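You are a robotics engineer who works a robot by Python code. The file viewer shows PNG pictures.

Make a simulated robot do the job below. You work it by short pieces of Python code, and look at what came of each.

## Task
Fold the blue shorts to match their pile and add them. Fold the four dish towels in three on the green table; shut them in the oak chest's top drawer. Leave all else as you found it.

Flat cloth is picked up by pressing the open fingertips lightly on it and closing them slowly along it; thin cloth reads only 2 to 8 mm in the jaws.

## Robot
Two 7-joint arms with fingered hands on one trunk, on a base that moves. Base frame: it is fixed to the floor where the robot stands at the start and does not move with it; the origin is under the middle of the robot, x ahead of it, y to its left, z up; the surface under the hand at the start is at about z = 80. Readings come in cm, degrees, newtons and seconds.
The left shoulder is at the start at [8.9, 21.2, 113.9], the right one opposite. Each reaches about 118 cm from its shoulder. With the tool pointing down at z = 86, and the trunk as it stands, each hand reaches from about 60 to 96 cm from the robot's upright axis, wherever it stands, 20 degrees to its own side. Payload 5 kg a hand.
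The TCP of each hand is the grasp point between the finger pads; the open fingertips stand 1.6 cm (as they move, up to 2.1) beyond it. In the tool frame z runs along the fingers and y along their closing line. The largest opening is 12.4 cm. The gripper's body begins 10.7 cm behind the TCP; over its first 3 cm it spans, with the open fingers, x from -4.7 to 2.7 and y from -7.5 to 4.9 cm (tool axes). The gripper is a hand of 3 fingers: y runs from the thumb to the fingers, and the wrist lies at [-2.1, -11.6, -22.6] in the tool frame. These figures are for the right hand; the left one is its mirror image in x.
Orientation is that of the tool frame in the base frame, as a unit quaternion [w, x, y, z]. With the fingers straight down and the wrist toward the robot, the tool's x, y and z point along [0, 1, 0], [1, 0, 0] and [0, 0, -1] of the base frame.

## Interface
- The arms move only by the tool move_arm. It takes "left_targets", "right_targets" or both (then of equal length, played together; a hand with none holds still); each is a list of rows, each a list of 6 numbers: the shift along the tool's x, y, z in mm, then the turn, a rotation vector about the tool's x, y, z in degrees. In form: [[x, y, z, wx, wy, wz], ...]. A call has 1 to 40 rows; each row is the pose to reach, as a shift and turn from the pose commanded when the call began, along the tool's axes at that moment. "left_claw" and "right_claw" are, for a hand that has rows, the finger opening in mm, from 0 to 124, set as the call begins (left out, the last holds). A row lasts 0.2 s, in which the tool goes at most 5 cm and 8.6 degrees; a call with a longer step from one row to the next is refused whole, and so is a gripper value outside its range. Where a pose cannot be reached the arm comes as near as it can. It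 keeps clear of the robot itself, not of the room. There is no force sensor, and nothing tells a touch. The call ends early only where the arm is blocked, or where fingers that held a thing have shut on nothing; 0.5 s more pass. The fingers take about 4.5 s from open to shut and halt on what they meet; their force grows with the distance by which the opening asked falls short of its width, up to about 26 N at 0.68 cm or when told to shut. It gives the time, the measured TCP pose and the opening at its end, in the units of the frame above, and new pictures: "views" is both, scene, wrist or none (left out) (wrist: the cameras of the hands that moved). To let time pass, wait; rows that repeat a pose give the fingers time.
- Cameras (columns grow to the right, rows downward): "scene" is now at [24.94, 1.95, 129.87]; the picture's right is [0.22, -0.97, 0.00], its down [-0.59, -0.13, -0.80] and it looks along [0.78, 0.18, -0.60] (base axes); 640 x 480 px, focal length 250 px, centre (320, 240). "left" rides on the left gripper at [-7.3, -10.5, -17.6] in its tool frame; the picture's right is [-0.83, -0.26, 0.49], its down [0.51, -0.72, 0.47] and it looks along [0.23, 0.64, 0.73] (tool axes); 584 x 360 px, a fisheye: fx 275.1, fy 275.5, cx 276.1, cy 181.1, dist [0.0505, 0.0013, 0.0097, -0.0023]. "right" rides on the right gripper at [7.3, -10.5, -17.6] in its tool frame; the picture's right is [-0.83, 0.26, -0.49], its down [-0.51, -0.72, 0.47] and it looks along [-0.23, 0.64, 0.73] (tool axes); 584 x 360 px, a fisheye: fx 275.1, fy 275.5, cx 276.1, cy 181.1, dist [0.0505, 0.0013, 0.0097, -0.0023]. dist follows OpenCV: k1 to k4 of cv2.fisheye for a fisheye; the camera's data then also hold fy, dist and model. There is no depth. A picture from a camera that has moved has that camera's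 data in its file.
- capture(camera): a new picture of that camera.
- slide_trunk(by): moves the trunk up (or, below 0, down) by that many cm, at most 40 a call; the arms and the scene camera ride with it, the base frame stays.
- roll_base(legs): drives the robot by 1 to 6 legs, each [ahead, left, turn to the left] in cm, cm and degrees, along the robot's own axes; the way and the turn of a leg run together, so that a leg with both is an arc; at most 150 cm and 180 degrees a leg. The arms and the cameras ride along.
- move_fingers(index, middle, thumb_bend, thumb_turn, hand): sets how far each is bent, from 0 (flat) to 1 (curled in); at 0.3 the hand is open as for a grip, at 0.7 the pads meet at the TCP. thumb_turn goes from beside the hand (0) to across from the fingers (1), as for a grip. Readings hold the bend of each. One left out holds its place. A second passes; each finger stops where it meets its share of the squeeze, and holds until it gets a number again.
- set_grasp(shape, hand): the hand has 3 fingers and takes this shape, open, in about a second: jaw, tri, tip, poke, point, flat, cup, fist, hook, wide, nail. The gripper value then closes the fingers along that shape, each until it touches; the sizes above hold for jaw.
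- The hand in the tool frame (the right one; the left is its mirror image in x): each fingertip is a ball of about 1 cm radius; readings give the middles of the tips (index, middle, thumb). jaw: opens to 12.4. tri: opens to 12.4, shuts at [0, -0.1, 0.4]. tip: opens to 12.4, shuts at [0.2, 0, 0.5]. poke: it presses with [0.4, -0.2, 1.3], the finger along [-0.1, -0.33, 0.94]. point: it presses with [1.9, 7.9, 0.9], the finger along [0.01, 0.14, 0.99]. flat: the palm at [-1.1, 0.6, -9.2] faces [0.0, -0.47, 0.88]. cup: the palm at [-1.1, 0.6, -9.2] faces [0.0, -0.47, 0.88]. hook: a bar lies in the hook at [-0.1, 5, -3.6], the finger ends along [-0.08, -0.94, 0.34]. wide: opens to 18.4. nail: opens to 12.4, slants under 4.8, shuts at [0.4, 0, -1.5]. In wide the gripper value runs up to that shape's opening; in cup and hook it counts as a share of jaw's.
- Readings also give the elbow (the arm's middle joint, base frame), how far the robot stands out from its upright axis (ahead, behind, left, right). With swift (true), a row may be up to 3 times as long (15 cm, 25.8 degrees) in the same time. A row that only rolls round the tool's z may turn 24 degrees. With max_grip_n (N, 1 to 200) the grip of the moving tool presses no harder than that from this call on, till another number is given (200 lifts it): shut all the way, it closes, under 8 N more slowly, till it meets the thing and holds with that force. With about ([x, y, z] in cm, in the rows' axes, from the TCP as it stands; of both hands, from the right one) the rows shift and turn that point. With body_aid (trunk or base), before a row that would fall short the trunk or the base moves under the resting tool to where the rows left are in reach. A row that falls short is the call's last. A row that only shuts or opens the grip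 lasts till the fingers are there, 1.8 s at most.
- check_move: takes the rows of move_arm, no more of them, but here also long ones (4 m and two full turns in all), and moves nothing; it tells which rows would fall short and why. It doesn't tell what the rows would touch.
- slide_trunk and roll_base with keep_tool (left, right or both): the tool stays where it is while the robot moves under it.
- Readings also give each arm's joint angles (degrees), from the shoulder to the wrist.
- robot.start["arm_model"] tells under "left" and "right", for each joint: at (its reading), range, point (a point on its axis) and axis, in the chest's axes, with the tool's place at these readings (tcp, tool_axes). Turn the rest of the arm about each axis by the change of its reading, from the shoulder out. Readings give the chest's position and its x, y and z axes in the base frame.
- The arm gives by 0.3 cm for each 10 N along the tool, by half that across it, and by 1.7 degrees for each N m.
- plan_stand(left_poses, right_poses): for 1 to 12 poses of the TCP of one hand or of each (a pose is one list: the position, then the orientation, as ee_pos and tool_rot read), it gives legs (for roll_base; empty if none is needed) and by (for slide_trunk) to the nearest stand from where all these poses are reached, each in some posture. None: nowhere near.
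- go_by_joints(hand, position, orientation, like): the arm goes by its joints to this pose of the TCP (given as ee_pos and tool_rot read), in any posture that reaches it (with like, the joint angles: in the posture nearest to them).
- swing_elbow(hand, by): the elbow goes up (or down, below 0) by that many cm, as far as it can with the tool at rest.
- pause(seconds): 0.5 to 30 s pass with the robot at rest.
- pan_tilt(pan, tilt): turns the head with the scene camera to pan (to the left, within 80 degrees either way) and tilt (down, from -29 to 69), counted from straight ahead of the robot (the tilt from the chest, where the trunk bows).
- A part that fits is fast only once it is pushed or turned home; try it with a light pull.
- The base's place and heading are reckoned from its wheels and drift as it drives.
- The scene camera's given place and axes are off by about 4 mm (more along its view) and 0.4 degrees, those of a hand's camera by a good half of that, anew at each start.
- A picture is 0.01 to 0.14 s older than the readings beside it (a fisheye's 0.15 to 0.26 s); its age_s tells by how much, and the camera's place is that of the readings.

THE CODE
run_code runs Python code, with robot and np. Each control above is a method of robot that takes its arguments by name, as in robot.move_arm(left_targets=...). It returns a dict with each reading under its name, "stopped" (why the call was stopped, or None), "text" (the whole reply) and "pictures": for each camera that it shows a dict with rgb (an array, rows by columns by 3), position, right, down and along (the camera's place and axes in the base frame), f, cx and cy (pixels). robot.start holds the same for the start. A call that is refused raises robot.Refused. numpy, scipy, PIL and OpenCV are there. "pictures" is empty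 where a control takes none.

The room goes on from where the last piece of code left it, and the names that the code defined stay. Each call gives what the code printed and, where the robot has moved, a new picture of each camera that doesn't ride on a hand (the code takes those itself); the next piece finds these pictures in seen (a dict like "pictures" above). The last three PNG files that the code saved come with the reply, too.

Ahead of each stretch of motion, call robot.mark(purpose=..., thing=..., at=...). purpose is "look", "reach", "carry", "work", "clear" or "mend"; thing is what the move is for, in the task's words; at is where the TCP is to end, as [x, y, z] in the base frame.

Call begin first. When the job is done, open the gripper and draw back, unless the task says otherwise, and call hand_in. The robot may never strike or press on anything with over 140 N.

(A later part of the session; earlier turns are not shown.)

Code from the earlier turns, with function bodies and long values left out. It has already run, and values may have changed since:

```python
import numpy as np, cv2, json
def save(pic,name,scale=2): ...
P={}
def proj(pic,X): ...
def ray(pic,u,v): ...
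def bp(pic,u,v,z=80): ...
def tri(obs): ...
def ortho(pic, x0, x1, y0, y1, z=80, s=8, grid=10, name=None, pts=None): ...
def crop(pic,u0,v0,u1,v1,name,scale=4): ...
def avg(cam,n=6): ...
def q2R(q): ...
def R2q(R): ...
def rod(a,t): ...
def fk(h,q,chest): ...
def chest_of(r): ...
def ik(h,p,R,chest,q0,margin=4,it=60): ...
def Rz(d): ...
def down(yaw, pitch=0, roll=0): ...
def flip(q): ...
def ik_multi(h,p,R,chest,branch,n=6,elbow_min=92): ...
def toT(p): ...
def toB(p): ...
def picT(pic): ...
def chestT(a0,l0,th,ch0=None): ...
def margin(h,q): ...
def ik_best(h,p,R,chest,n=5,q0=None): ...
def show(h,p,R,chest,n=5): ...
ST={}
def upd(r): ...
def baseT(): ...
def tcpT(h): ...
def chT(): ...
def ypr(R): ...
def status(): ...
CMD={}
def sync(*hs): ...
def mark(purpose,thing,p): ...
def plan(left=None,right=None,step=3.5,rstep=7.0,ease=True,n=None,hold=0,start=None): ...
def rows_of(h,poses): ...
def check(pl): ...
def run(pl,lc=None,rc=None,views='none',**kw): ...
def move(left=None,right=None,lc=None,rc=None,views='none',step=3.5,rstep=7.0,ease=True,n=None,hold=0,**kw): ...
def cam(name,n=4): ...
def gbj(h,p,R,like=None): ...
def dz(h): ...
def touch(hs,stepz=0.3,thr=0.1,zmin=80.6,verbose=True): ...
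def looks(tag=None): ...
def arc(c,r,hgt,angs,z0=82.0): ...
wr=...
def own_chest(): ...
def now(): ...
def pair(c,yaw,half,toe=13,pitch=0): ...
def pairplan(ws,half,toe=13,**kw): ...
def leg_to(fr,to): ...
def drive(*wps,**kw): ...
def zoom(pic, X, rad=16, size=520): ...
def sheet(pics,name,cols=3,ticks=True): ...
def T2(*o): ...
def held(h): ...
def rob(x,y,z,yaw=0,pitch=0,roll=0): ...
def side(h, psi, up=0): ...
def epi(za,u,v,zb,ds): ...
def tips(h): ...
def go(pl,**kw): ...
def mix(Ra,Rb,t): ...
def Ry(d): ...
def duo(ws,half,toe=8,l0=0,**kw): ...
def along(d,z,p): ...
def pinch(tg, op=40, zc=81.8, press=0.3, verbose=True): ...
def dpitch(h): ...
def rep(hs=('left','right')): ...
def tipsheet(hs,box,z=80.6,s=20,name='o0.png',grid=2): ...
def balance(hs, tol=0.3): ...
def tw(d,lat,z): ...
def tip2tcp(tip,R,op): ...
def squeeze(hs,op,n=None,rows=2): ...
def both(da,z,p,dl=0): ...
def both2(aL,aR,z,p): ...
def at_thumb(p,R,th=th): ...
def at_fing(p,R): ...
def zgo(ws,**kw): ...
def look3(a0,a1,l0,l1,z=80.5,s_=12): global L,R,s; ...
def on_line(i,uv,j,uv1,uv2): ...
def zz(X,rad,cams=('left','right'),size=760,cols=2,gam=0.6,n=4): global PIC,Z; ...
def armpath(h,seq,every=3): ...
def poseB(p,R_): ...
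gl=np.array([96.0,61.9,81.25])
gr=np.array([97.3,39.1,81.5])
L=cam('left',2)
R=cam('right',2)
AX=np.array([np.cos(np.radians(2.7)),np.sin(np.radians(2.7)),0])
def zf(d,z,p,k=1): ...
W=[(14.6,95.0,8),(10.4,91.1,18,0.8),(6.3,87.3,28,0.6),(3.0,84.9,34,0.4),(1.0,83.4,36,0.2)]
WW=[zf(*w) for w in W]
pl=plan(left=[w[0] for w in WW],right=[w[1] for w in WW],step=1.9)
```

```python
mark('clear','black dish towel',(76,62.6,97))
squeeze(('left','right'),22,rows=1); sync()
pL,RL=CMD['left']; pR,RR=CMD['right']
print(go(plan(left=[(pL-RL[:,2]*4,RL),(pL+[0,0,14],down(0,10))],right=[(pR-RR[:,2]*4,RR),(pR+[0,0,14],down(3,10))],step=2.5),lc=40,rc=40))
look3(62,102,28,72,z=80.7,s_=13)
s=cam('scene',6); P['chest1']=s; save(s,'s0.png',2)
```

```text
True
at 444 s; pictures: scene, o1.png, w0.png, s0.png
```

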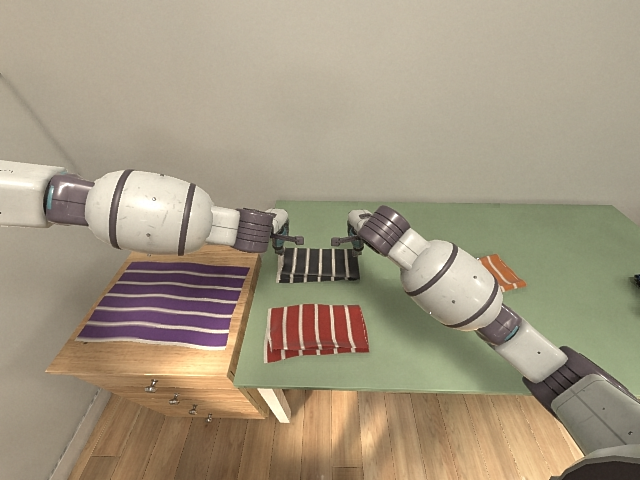

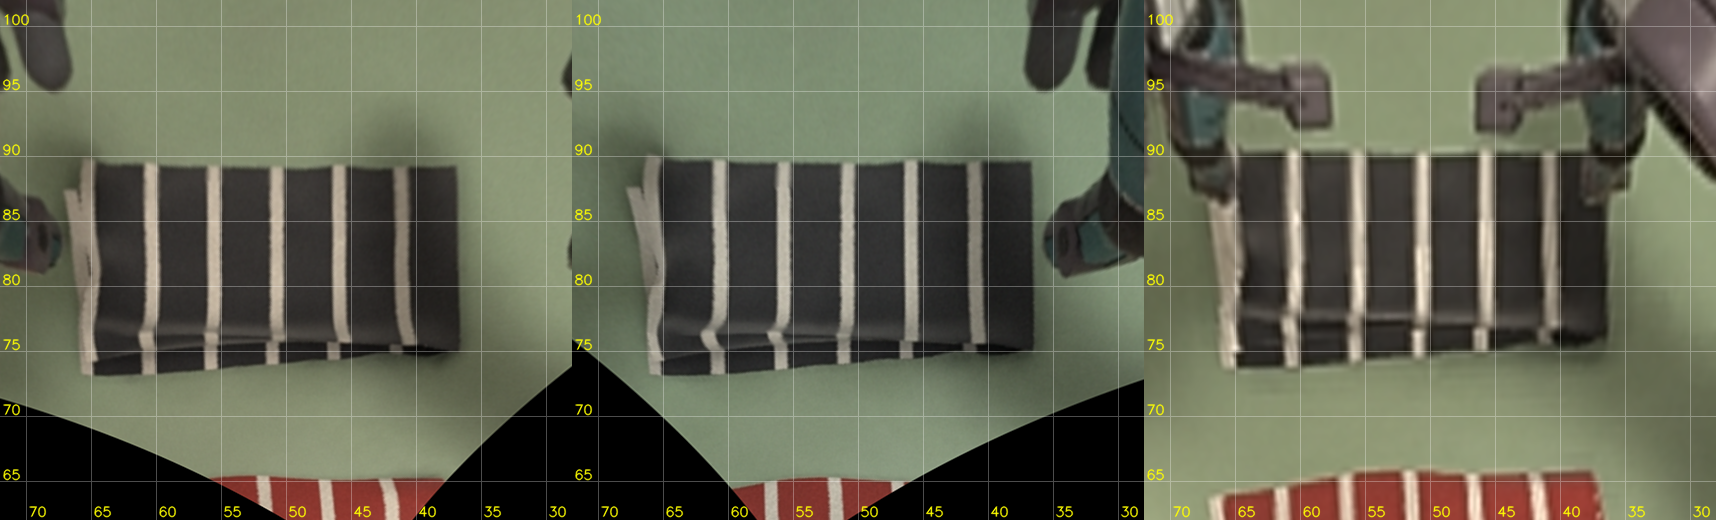

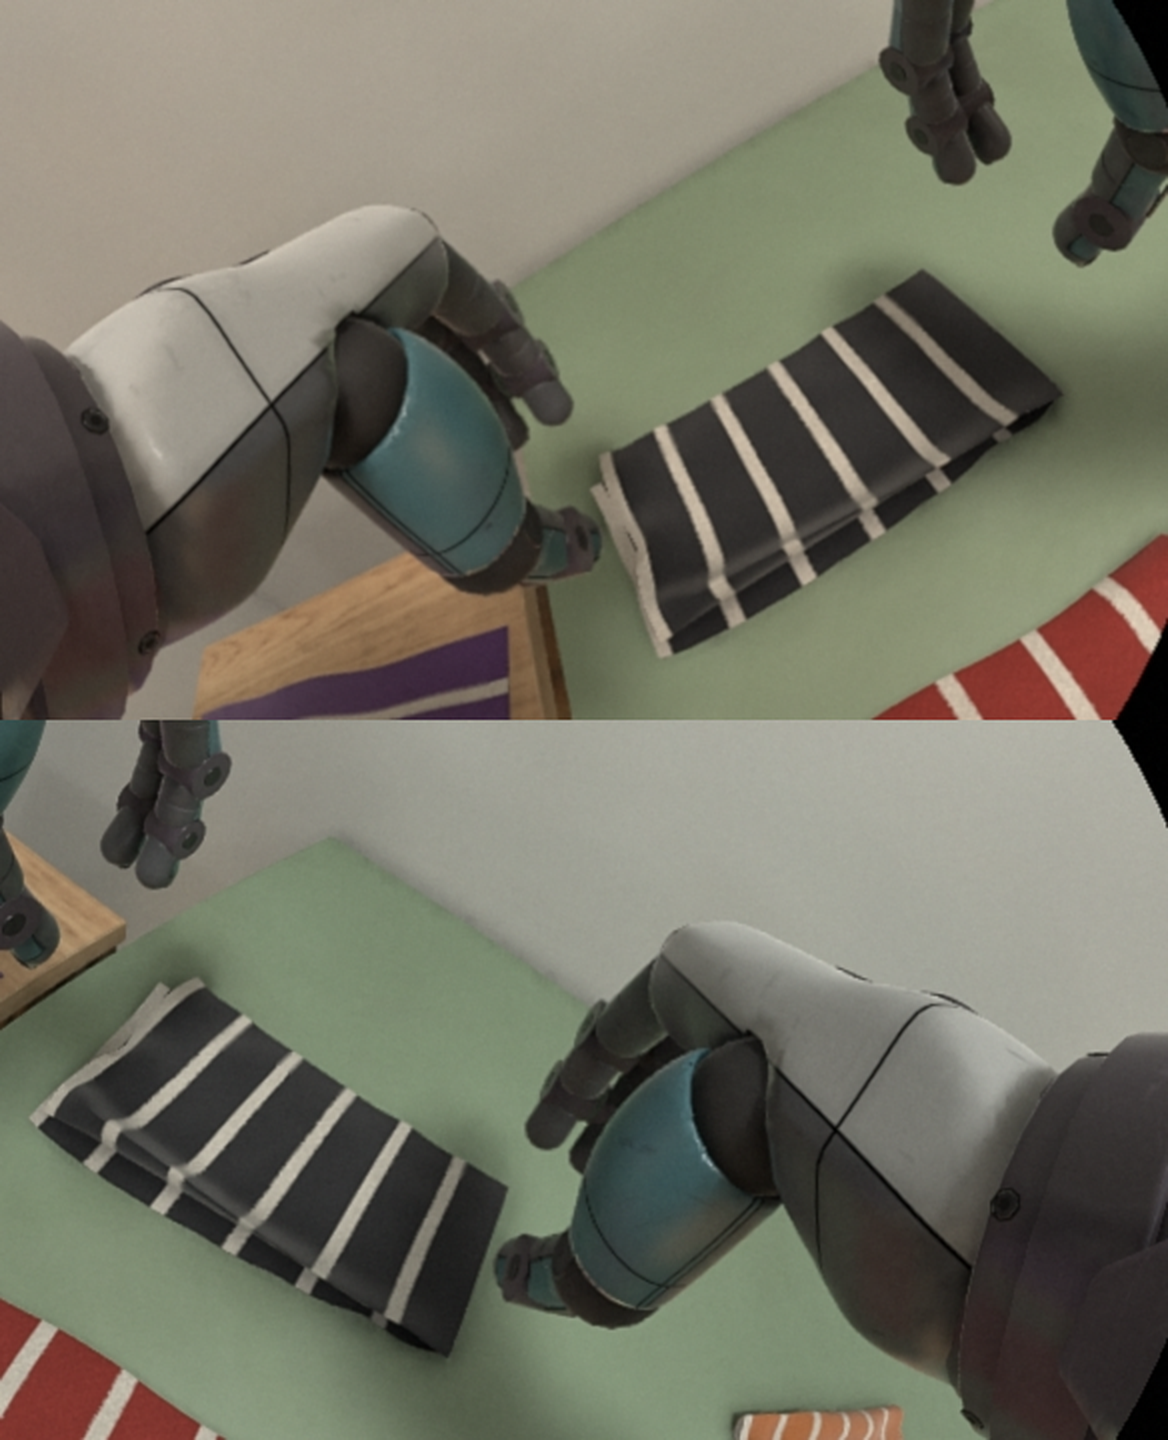

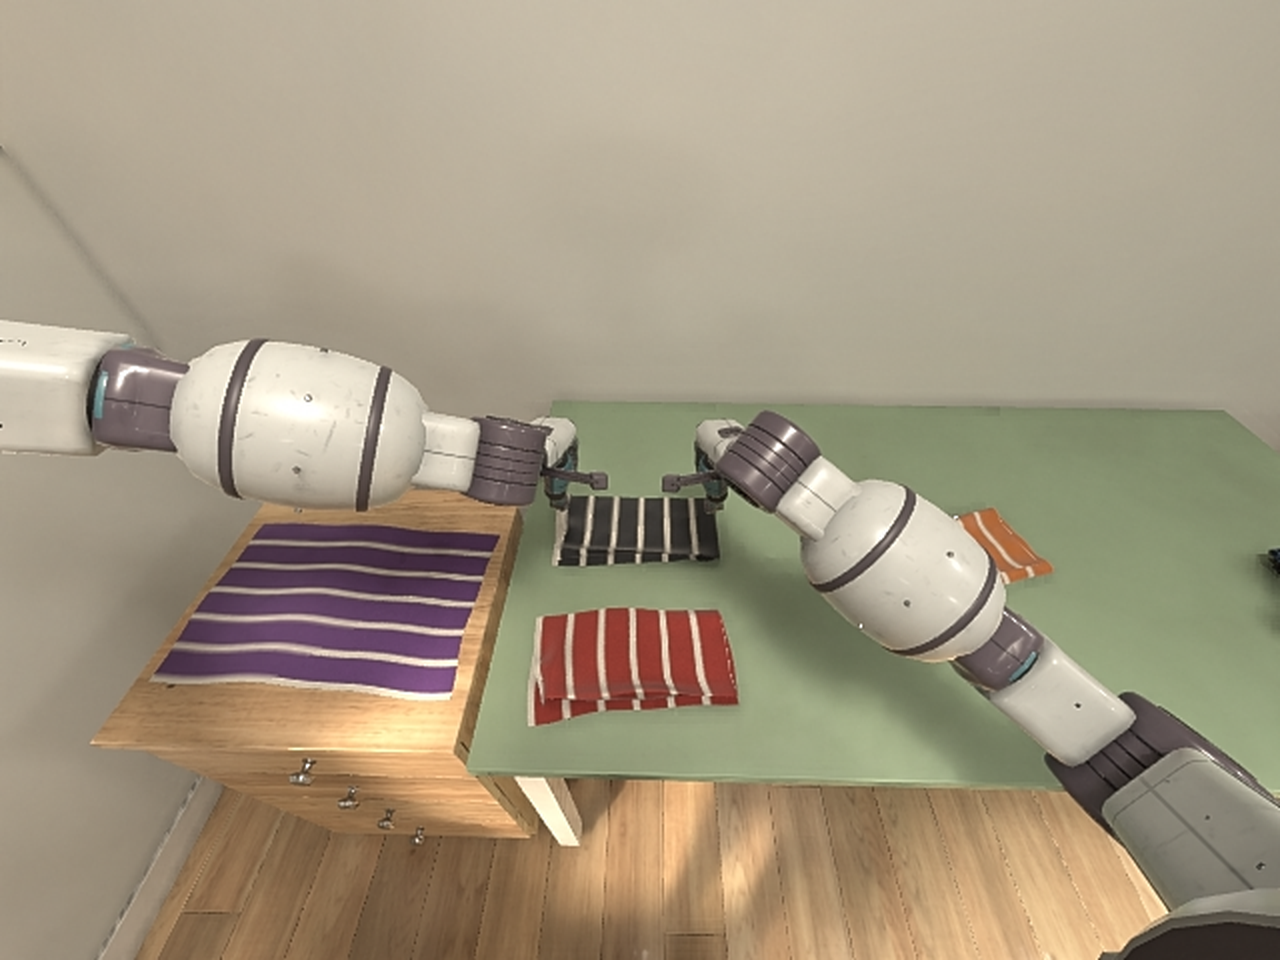

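```python
sA=P['redDone'][0]; sB=P['chest1']
Z=[zoom(q,(58,98,82),36,size=800) for q in (P['redS'],sB)]+[zoom(q,(45,100,72),16,size=800) for q in (P['redS'],sB)]
sheet(Z,'z.png',2)
```

```text
at 444 s; pictures: z.png
```

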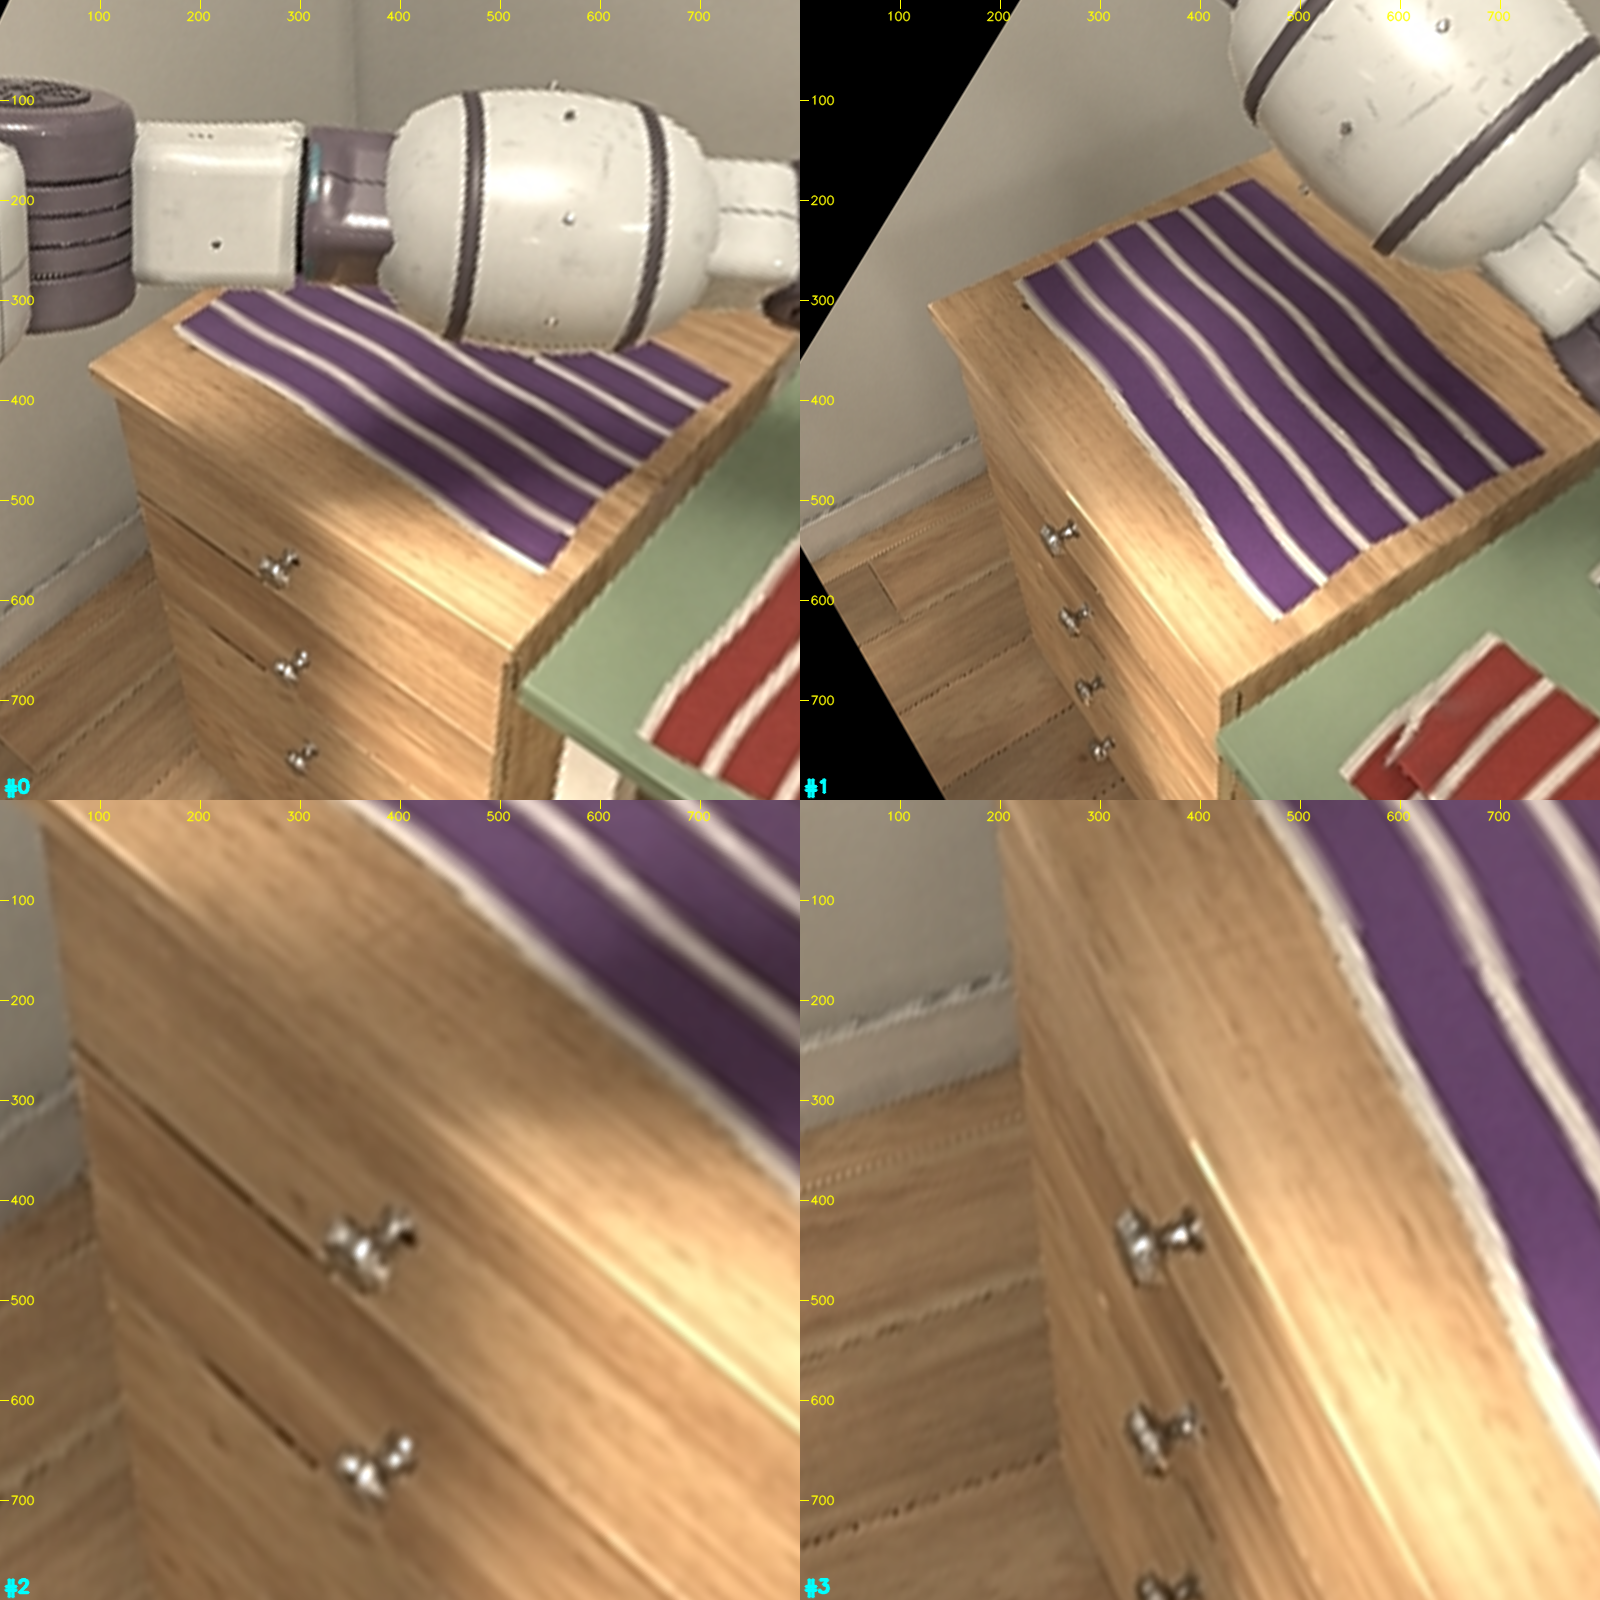

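```python
print('towel'); T2((0,543,575),(1,476,620)); T2((0,731,385),(1,746,453)); T2((0,172,328),(1,213,284))
print('top corners'); T2((0,90,367),(1,127,306)); T2((0,512,645),(1,428,680))
print('table corner'); T2((0,520,686),(1,418,733))
print('knob bar'); T2((2,358,455),(3,338,445)); T2((2,400,428),(3,388,432)); T2((2,362,675),(3,348,640))
ortho(sB,36,92,68,128,z=85.5,s=14,grid=5,name='o1.png');
```

```text
towel
[50.4 77.  81.5] [[0.2, 0.1], [-0.1, -0.2]]
[79.4 76.3 81.6] [[0.8, 0.7], [-0.7, -0.9]]
[ 51.3 120.9  82.2] [[0.9, 1.3], [-0.7, -1.4]]
top corners
[ 43.2 123.5  81.4] [[-0.2, -0.3], [0.1, 0.3]]
[45.3 76.  78.7] [[-0.5, -0.5], [0.3, 0.6]]
table corner
[41.9 72.8 80.2] [[1.2, 1.1], [-0.9, -1.4]]
knob bar
[41.9 99.  72. ] [[0.1, 0.2], [-0.1, -0.2]]
[43.9 98.7 72.2] [[0.9, 1.3], [-0.5, -1.5]]
[41.9 98.9 56.3] [[2.6, 3.4], [-1.5, -3.9]]
at 444 s; pictures: o1.png
```

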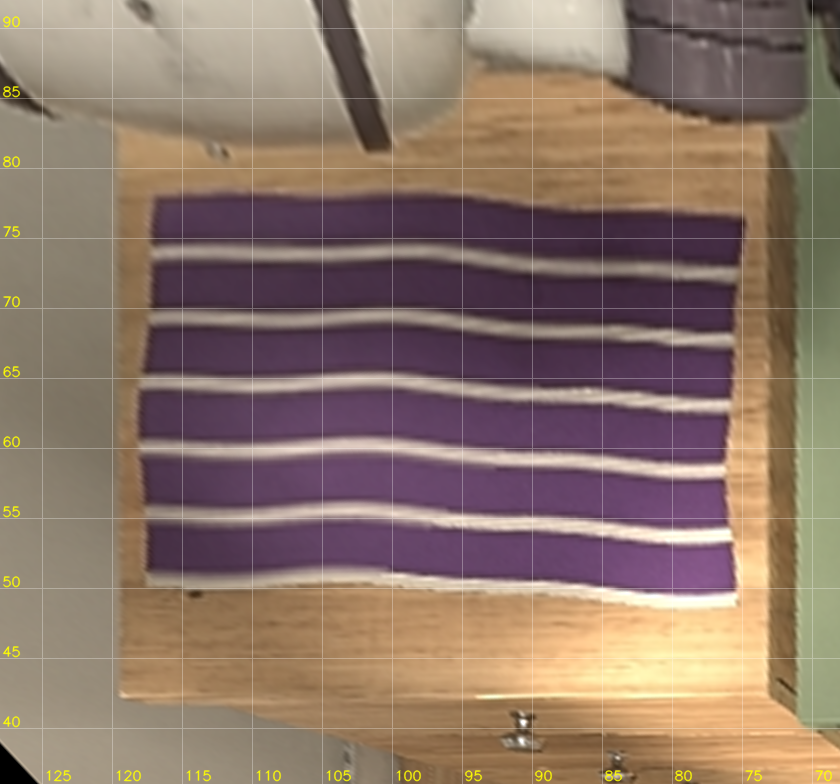

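```python
print(now())
status()
import inspect
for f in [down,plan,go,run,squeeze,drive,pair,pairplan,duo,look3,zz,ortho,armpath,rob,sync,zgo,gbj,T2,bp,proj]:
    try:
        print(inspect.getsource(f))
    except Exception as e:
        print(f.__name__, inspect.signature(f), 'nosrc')
```

```text
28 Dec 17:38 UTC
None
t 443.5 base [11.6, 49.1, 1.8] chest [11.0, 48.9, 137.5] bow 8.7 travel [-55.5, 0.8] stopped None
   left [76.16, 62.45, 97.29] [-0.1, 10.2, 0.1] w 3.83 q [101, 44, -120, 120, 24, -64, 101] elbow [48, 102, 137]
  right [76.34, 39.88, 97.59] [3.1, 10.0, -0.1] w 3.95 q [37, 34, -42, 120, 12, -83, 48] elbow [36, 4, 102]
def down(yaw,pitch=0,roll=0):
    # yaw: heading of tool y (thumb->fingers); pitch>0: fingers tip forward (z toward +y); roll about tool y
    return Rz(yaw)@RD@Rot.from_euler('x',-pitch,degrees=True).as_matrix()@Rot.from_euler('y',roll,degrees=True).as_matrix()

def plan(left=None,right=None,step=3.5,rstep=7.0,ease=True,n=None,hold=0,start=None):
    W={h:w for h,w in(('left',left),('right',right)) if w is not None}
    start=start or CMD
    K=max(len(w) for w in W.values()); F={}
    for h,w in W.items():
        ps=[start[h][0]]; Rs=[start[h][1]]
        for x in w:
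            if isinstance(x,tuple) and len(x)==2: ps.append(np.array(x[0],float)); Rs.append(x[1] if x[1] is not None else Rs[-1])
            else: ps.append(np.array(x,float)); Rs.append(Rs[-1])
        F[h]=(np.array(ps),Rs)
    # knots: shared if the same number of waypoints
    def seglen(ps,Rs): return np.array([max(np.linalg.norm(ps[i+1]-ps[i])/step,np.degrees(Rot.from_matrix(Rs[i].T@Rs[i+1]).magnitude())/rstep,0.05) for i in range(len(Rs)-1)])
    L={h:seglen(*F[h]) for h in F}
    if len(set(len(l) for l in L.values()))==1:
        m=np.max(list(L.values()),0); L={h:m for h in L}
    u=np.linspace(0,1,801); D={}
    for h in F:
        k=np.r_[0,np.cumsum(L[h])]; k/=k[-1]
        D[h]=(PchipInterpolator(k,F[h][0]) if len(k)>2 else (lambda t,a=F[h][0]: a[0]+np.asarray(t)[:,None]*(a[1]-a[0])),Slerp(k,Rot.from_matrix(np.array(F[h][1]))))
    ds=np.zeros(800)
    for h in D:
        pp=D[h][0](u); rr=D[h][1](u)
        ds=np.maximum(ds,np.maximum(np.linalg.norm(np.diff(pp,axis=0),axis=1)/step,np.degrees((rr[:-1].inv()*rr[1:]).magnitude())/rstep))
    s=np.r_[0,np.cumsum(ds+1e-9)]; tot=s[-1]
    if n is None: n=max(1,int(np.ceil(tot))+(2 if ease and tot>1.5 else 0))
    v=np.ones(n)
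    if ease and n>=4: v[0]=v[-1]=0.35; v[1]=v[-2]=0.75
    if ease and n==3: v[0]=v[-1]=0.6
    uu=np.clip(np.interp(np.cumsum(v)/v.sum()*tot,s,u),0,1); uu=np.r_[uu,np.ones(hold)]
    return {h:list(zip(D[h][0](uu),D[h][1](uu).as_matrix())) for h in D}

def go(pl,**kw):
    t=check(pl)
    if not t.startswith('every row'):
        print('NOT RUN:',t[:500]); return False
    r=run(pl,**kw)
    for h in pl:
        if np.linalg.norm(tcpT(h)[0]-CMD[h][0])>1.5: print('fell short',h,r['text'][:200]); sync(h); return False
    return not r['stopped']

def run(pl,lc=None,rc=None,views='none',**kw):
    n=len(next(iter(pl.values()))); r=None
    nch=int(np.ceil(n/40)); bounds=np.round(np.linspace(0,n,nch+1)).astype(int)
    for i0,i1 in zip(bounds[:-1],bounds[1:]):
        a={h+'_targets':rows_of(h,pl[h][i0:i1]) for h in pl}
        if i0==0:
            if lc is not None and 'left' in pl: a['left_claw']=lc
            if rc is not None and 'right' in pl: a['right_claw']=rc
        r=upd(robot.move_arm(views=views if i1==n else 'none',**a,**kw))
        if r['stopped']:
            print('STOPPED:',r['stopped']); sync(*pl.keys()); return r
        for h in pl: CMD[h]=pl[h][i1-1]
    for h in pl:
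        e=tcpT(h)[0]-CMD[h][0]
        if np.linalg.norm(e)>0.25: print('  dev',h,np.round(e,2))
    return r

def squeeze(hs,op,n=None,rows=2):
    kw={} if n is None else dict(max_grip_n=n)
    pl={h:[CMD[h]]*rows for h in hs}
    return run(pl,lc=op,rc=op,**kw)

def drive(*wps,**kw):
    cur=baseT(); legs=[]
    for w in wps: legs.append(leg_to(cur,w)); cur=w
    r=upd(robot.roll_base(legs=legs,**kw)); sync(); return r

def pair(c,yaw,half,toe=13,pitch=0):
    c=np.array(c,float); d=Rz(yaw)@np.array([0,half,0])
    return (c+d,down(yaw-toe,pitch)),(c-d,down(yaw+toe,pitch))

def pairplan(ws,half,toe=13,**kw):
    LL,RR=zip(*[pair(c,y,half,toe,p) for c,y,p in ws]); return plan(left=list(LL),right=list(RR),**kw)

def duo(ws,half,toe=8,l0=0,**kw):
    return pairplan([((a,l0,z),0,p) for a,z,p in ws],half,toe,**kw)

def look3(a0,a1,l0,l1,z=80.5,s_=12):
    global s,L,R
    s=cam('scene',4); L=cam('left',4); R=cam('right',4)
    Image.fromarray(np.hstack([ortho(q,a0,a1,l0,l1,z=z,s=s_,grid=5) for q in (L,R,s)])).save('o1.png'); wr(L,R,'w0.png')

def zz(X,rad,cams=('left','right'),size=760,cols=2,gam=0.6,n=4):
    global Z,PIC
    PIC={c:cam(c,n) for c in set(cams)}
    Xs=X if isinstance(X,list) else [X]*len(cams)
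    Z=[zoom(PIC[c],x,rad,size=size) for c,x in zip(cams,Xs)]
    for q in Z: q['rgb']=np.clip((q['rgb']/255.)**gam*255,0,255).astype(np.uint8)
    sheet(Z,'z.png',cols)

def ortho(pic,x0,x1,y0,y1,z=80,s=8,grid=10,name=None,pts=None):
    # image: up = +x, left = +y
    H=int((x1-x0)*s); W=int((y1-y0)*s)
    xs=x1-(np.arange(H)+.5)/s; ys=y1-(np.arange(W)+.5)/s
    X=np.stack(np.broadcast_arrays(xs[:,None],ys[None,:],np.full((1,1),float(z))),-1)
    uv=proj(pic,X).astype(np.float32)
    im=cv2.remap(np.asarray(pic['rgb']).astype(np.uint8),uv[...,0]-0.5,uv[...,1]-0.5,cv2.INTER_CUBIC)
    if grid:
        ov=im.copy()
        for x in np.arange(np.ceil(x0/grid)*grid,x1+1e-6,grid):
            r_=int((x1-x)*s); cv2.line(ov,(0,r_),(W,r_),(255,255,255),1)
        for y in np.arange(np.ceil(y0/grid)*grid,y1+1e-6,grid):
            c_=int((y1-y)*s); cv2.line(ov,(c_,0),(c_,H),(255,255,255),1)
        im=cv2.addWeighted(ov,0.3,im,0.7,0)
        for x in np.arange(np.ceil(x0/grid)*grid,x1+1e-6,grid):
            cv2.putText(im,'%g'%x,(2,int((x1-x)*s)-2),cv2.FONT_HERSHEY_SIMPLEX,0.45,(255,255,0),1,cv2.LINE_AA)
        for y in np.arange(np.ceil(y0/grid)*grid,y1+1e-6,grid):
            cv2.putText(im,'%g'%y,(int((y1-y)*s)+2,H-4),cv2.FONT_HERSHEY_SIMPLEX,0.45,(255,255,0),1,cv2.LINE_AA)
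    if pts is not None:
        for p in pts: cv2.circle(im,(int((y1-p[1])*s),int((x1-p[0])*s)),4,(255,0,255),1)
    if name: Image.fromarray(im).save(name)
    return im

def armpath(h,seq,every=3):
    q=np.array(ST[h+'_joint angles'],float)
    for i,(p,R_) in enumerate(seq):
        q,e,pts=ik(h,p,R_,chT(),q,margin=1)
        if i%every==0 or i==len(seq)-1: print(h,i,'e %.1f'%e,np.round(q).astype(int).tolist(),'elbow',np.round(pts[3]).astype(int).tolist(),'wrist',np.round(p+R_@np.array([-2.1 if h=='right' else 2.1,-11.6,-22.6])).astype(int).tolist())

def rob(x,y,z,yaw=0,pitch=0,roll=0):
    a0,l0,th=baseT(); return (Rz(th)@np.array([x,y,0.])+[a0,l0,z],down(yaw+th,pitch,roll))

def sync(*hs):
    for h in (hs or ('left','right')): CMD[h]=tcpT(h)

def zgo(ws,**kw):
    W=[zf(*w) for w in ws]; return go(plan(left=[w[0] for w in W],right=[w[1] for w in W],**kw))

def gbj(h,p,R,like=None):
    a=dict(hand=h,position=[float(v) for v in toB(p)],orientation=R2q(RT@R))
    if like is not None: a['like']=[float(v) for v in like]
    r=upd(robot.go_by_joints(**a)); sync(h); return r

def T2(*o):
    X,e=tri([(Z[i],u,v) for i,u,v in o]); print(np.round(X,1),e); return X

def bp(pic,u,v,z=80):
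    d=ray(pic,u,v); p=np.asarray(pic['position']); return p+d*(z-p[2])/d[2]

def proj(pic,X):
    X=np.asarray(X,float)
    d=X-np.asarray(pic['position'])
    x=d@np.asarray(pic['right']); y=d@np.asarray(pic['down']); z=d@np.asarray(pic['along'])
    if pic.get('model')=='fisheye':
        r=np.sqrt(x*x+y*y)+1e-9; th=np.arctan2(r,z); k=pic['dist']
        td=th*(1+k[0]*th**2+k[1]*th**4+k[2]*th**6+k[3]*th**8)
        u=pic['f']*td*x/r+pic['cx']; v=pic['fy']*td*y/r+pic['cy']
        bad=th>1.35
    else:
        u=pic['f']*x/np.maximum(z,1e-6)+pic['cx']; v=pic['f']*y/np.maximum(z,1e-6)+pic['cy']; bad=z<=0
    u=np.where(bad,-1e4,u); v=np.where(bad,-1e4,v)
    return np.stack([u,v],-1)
at 444 s; pictures: none, as the robot has not moved
```

```python
s=cam('scene',4); save(s,'s0.png',2)
print(P.keys())
ortho(s,35,125,-30,130,z=80.5,s=8,grid=10,name='o1.png')
save(P['chest1'],'c1.png',2)
```

```text
dict_keys(['s0', 'sL', 'sR', 'l0', 'r0', 'sD', 's1', 'l1', 'r1', 's2', 'f1S', 'f1L', 'f1R', 'f2S', 'g1S', 'g1L', 'g1R', 'left75', 'redS', 'redL', 'redR', 'redDone', 'blk0', 'chest1'])
at 444 s; pictures: s0.png, o1.png, c1.png
```

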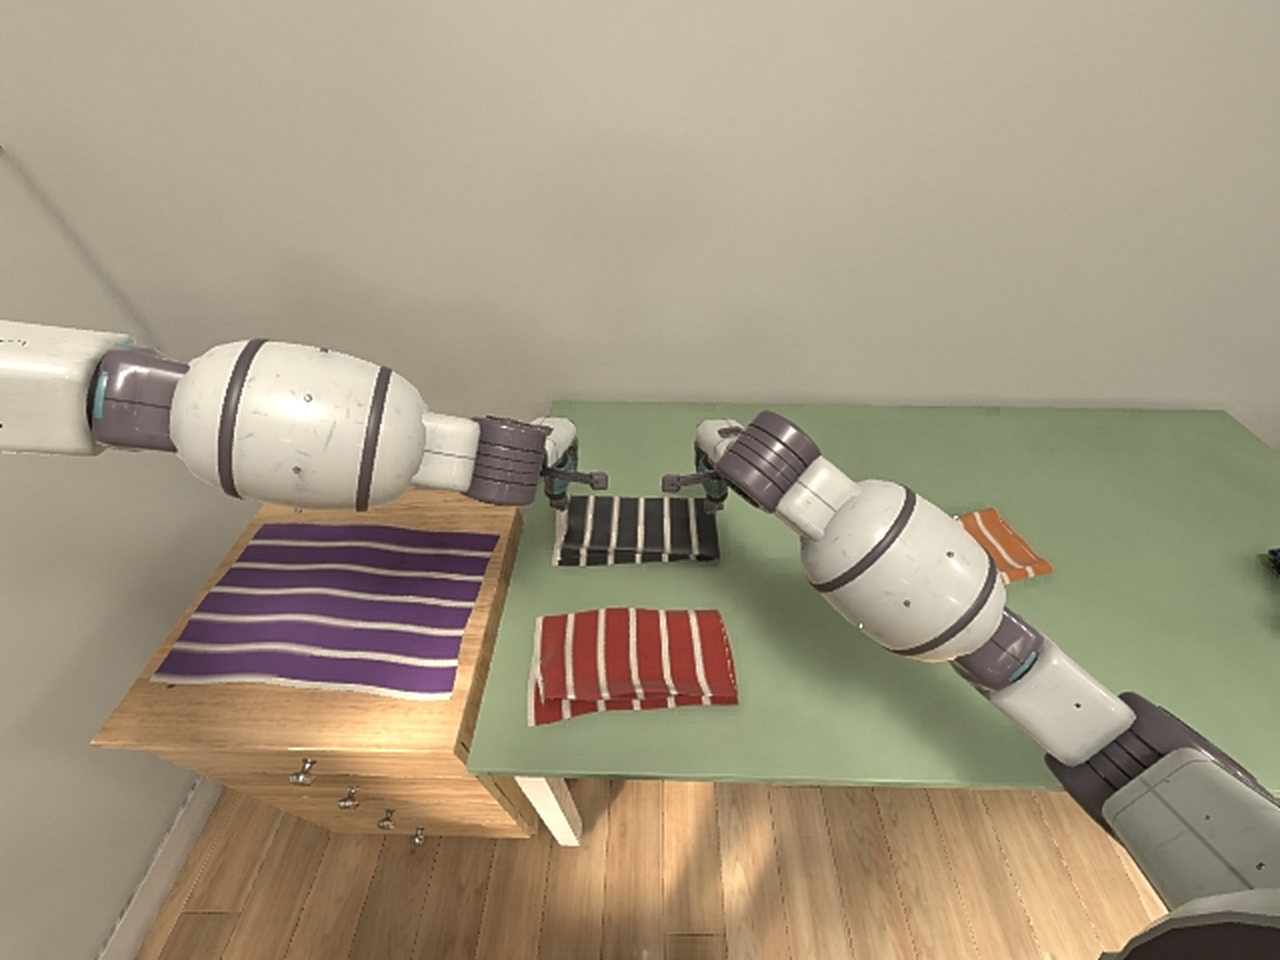

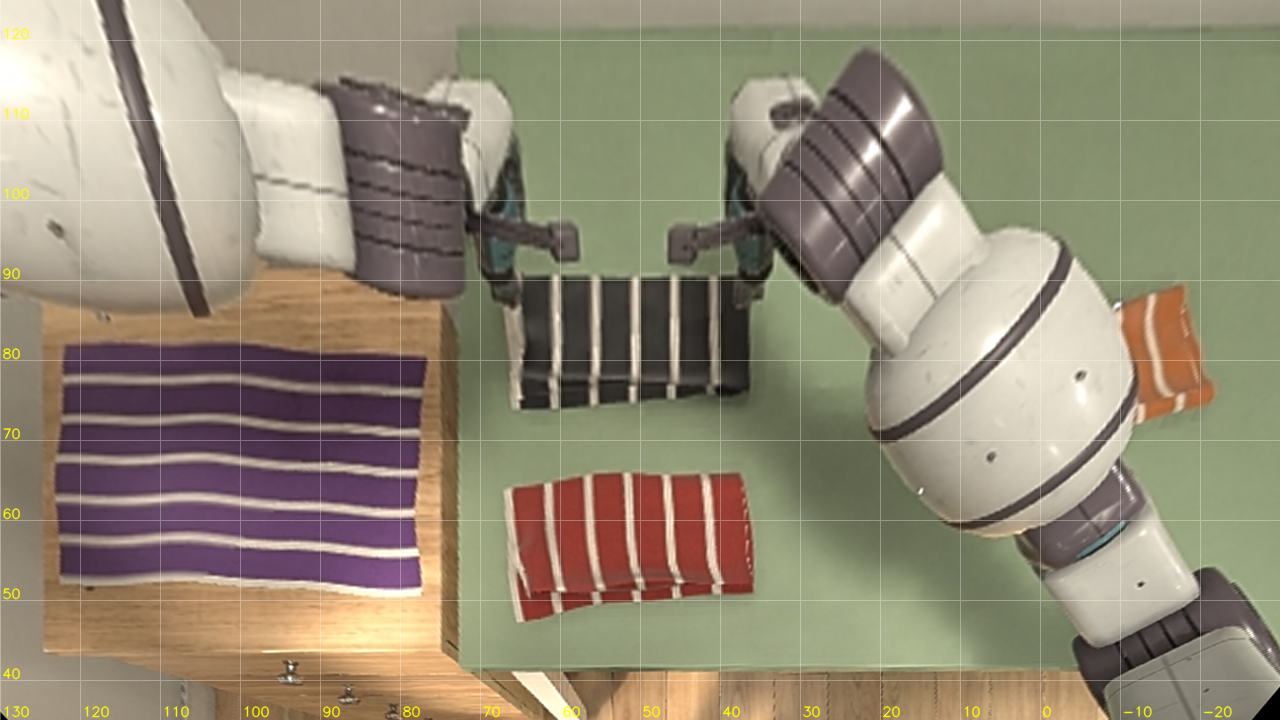

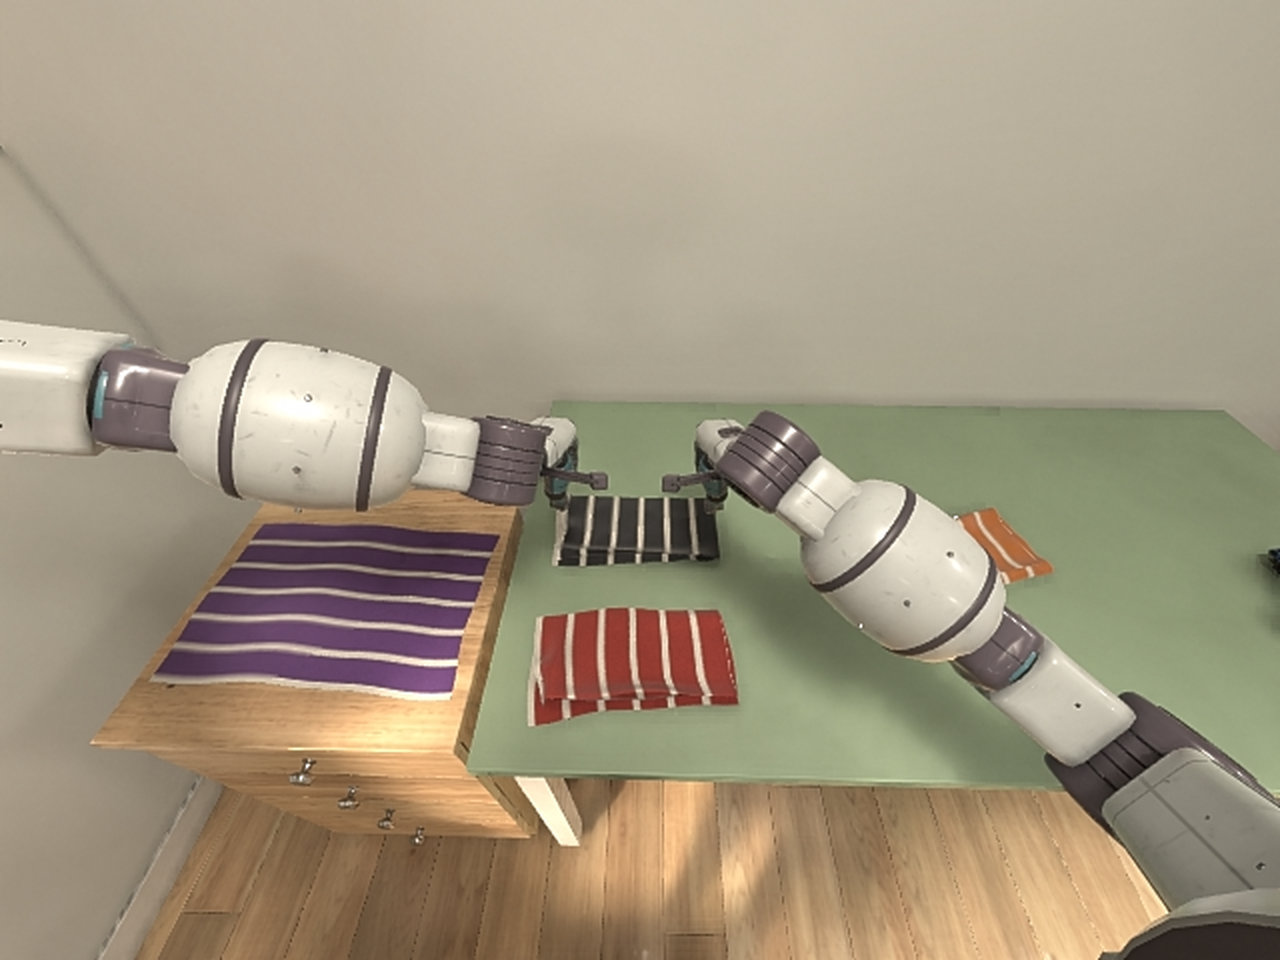

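```python
def chest_at(a,l,th,dzz=0):
    a0,l0,t0=baseT(); c,Rc=chT()
    rel=Rz(-t0)@(c-[a0,l0,0]); Rr=Rz(-t0)@Rc
    return (Rz(th)@rel+[a,l,dzz],Rz(th)@Rr)
def simpath(h,seq,chests,q=None):
    q=np.array(ST[h+'_joint angles'],float) if q is None else q; out=[]
    for (p,R_),c in zip(seq,chests):
        q,e,pts=ik(h,p,R_,c,q,margin=2); out.append((e,q.copy(),pts))
    return out
def inbase(pose,b):  # pose in T -> relative to base b
    return (Rz(-b[2])@(pose[0]-[b[0],b[1],0]),Rz(-b[2])@pose[1])
def frombase(pose,b):
    return (Rz(b[2])@pose[0]+[b[0],b[1],0],Rz(b[2])@pose[1])
b0=baseT()
G={'left':np.array([53.7,106,82.7]),'right':np.array([77.0,106,82.8])}
for b in [(8,50,45),(8,55,50),(8,50,55),(8,55,60),(5,55,55),(10,55,65),(10,50,60),(10,48,70)]:
    res=[]
    for h in G:
        tgt=frombase(inbase((G[h],down(90,0)),b),b0)
        up=(tgt[0]+[0,0,12],tgt[1]); hi=(tgt[0]+[0,0,33],tgt[1])
        pl=plan(**{h:[up,tgt,hi]},ease=False)[h]
        o=simpath(h,pl,[chT()]*len(pl))
        i=int(np.argmin([p[0][2] for p in pl]))
        res.append('%s rel %s maxe %.1f e@grip %.1f q %s'%(h,np.round(inbase(tgt,b0)[0]).astype(int).tolist(),max(x[0] for x in o),o[i][0],np.round(o[i][1]).astype(int).tolist()))
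    print(b,*res,sep='\n   ')
```

```text
(8, 50, 45)
   left rel [72, 7, 83] maxe 0.0 e@grip 0.0 q [87, 23, -112, 89, 46, -83, 125]
   right rel [88, -9, 83] maxe 0.0 e@grip 0.0 q [62, 17, -48, 52, 63, -54, -29]
(8, 55, 50)
   left rel [68, -2, 83] maxe 0.0 e@grip 0.0 q [85, 15, -111, 88, 44, -86, 127]
   right rel [83, -20, 83] maxe 0.0 e@grip 0.0 q [55, 30, -46, 66, 63, -55, -22]
(8, 50, 55)
   left rel [72, -5, 83] maxe 0.0 e@grip 0.0 q [86, 12, -111, 82, 45, -81, 121]
   right rel [85, -24, 83] maxe 0.0 e@grip 0.0 q [56, 30, -44, 62, 62, -54, -22]
(8, 55, 60)
   left rel [67, -14, 83] maxe 0.0 e@grip 0.0 q [85, 5, -110, 84, 44, -85, 122]
   right rel [79, -34, 83] maxe 0.0 e@grip 0.0 q [47, 42, -41, 74, 64, -52, -18]
(5, 55, 55)
   left rel [70, -11, 83] maxe 0.0 e@grip 0.0 q [85, 7, -110, 81, 45, -84, 123]
   right rel [83, -30, 83] maxe 0.0 e@grip 0.0 q [53, 35, -43, 64, 66, -53, -25]
(10, 55, 65)
   left rel [65, -18, 83] maxe 0.0 e@grip 0.0 q [84, 2, -111, 84, 43, -85, 120]
   right rel [75, -39, 83] maxe 0.0 e@grip 0.0 q [42, 48, -38, 81, 63, -51, -11]
(10, 50, 60)
   left rel [70, -10, 83] maxe 0.0 e@grip 0.0 q [86, 9, -111, 83, 44, -81, 119]
   right rel [82, -30, 83] maxe 0.0 e@grip 0.0 q [51, 37, -42, 70, 61, -53, -16]
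(10, 48, 70)
   left rel [69, -21, 83] maxe 0.0 e@grip 0.0 q [85, -2, -111, 74, 44, -78, 112]
   right rel [77, -43, 83] maxe 0.0 e@grip 0.0 q [44, 47, -37, 74, 62, -51, -11]
at 444 s; pictures: none, as the robot has not moved
```

```python
print(np.round(s['position'],1),np.round(s['along'],2),bp(s,320,479,0),bp(s,320,479,25))
ortho(s,0,100,-20,170,z=0,s=6,grid=10,name='o1.png')
print([k for k in P if P[k] is not None and 'position' in P[k]])
for k in P:
    try: print(k,np.round(P[k]['position'],0),np.round(P[k]['along'],2))
    except Exception as e: print(k,e)
```

```text
[ 23.9  49.3 154.1] [ 0.7   0.02 -0.72] [24.81056471 49.28400724  0.        ] [24.66881844 49.28005595 25.        ]
['s0', 'sL', 'sR', 'l0', 'r0', 'sD', 's1', 'l1', 'r1', 's2', 'f1S', 'f1L', 'f1R', 'f2S', 'g1S', 'g1L', 'g1R', 'left75', 'redS', 'redL', 'redR', 'chest1']
s0 [ 25.   2. 130.] [ 0.78  0.18 -0.6 ]
sL [ 20.   8. 130.] [ 0.35  0.74 -0.57]
sR [ 22.  -6. 129.] [ 0.54 -0.54 -0.64]
l0 [ 53.  35. 110.] [ 0.64  0.23 -0.73]
r0 [ 62. -13. 117.] [ 0.64 -0.23 -0.73]
sD [ 22.  -0. 126.] [ 0.41 -0.   -0.91]
s1 [ 28.  -1. 137.] [ 0.41 -0.   -0.91]
l1 [ 85. -17. 103.] [ 0.47 -0.49 -0.73]
r1 [ 46. -46. 103.] [ 0.25  0.63 -0.73]
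s2 [ 28.  -1. 137.] [ 0.41 -0.   -0.91]
f1S [ 28.  -1. 137.] [ 0.41 -0.   -0.91]
f1L [ 78.  31. 115.] [ 0.59 -0.35 -0.73]
f1R [ 51. -31. 115.] [ 0.47  0.49 -0.73]
f2S [ 21.  -8. 137.] [ 0.41 -0.   -0.91]
g1S [ 20. -28. 137.] [ 0.32 -0.25 -0.91]
g1L [ 66. -59. 117.] [ 0.25 -0.64 -0.73]
g1R [ 56. -62. 117.] [ 0.09 -0.68 -0.73]
left75 [  6.   8. 155.] [ 0.21  0.79 -0.57]
redS [  0.  49. 154.] [ 0.7   0.01 -0.72]
redL [ 57.  55. 109.] [ 0.65  0.2  -0.73]
redR [ 57.  45. 109.] [ 0.66 -0.19 -0.73]
redDone tuple indices must be integers or slices, not str
blk0 tuple indices must be integers or slices, not str
chest1 [ 24.  49. 154.] [ 0.7   0.02 -0.72]
at 444 s; pictures: o1.png
```

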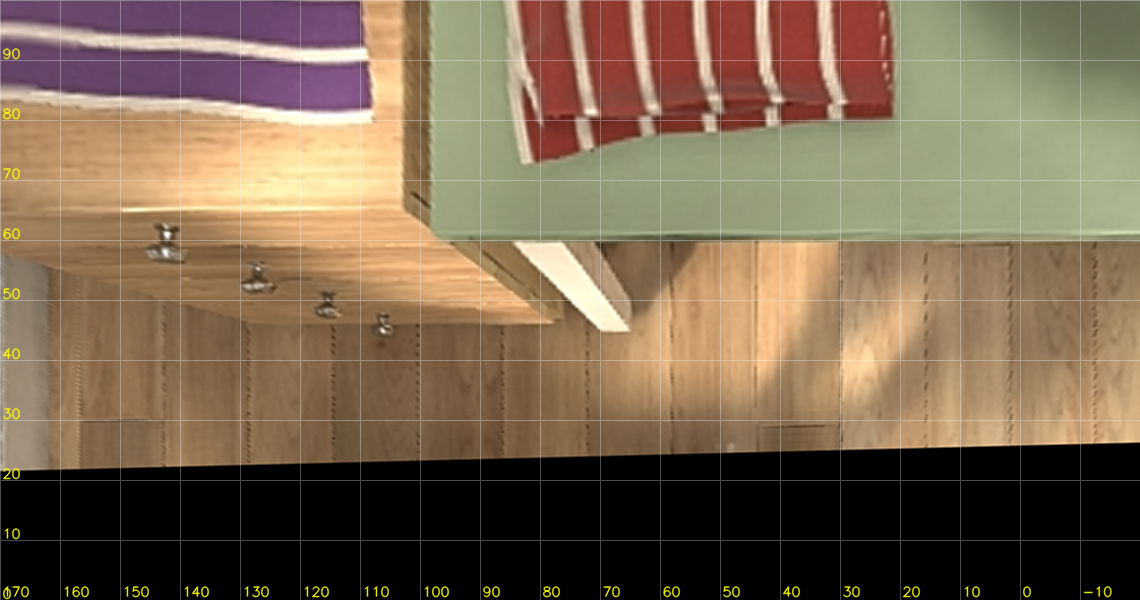

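```python
save(P['s1'],'c1.png',2); save(P['sD'],'s0.png',2)
```

```text
at 444 s; pictures: c1.png, s0.png
```

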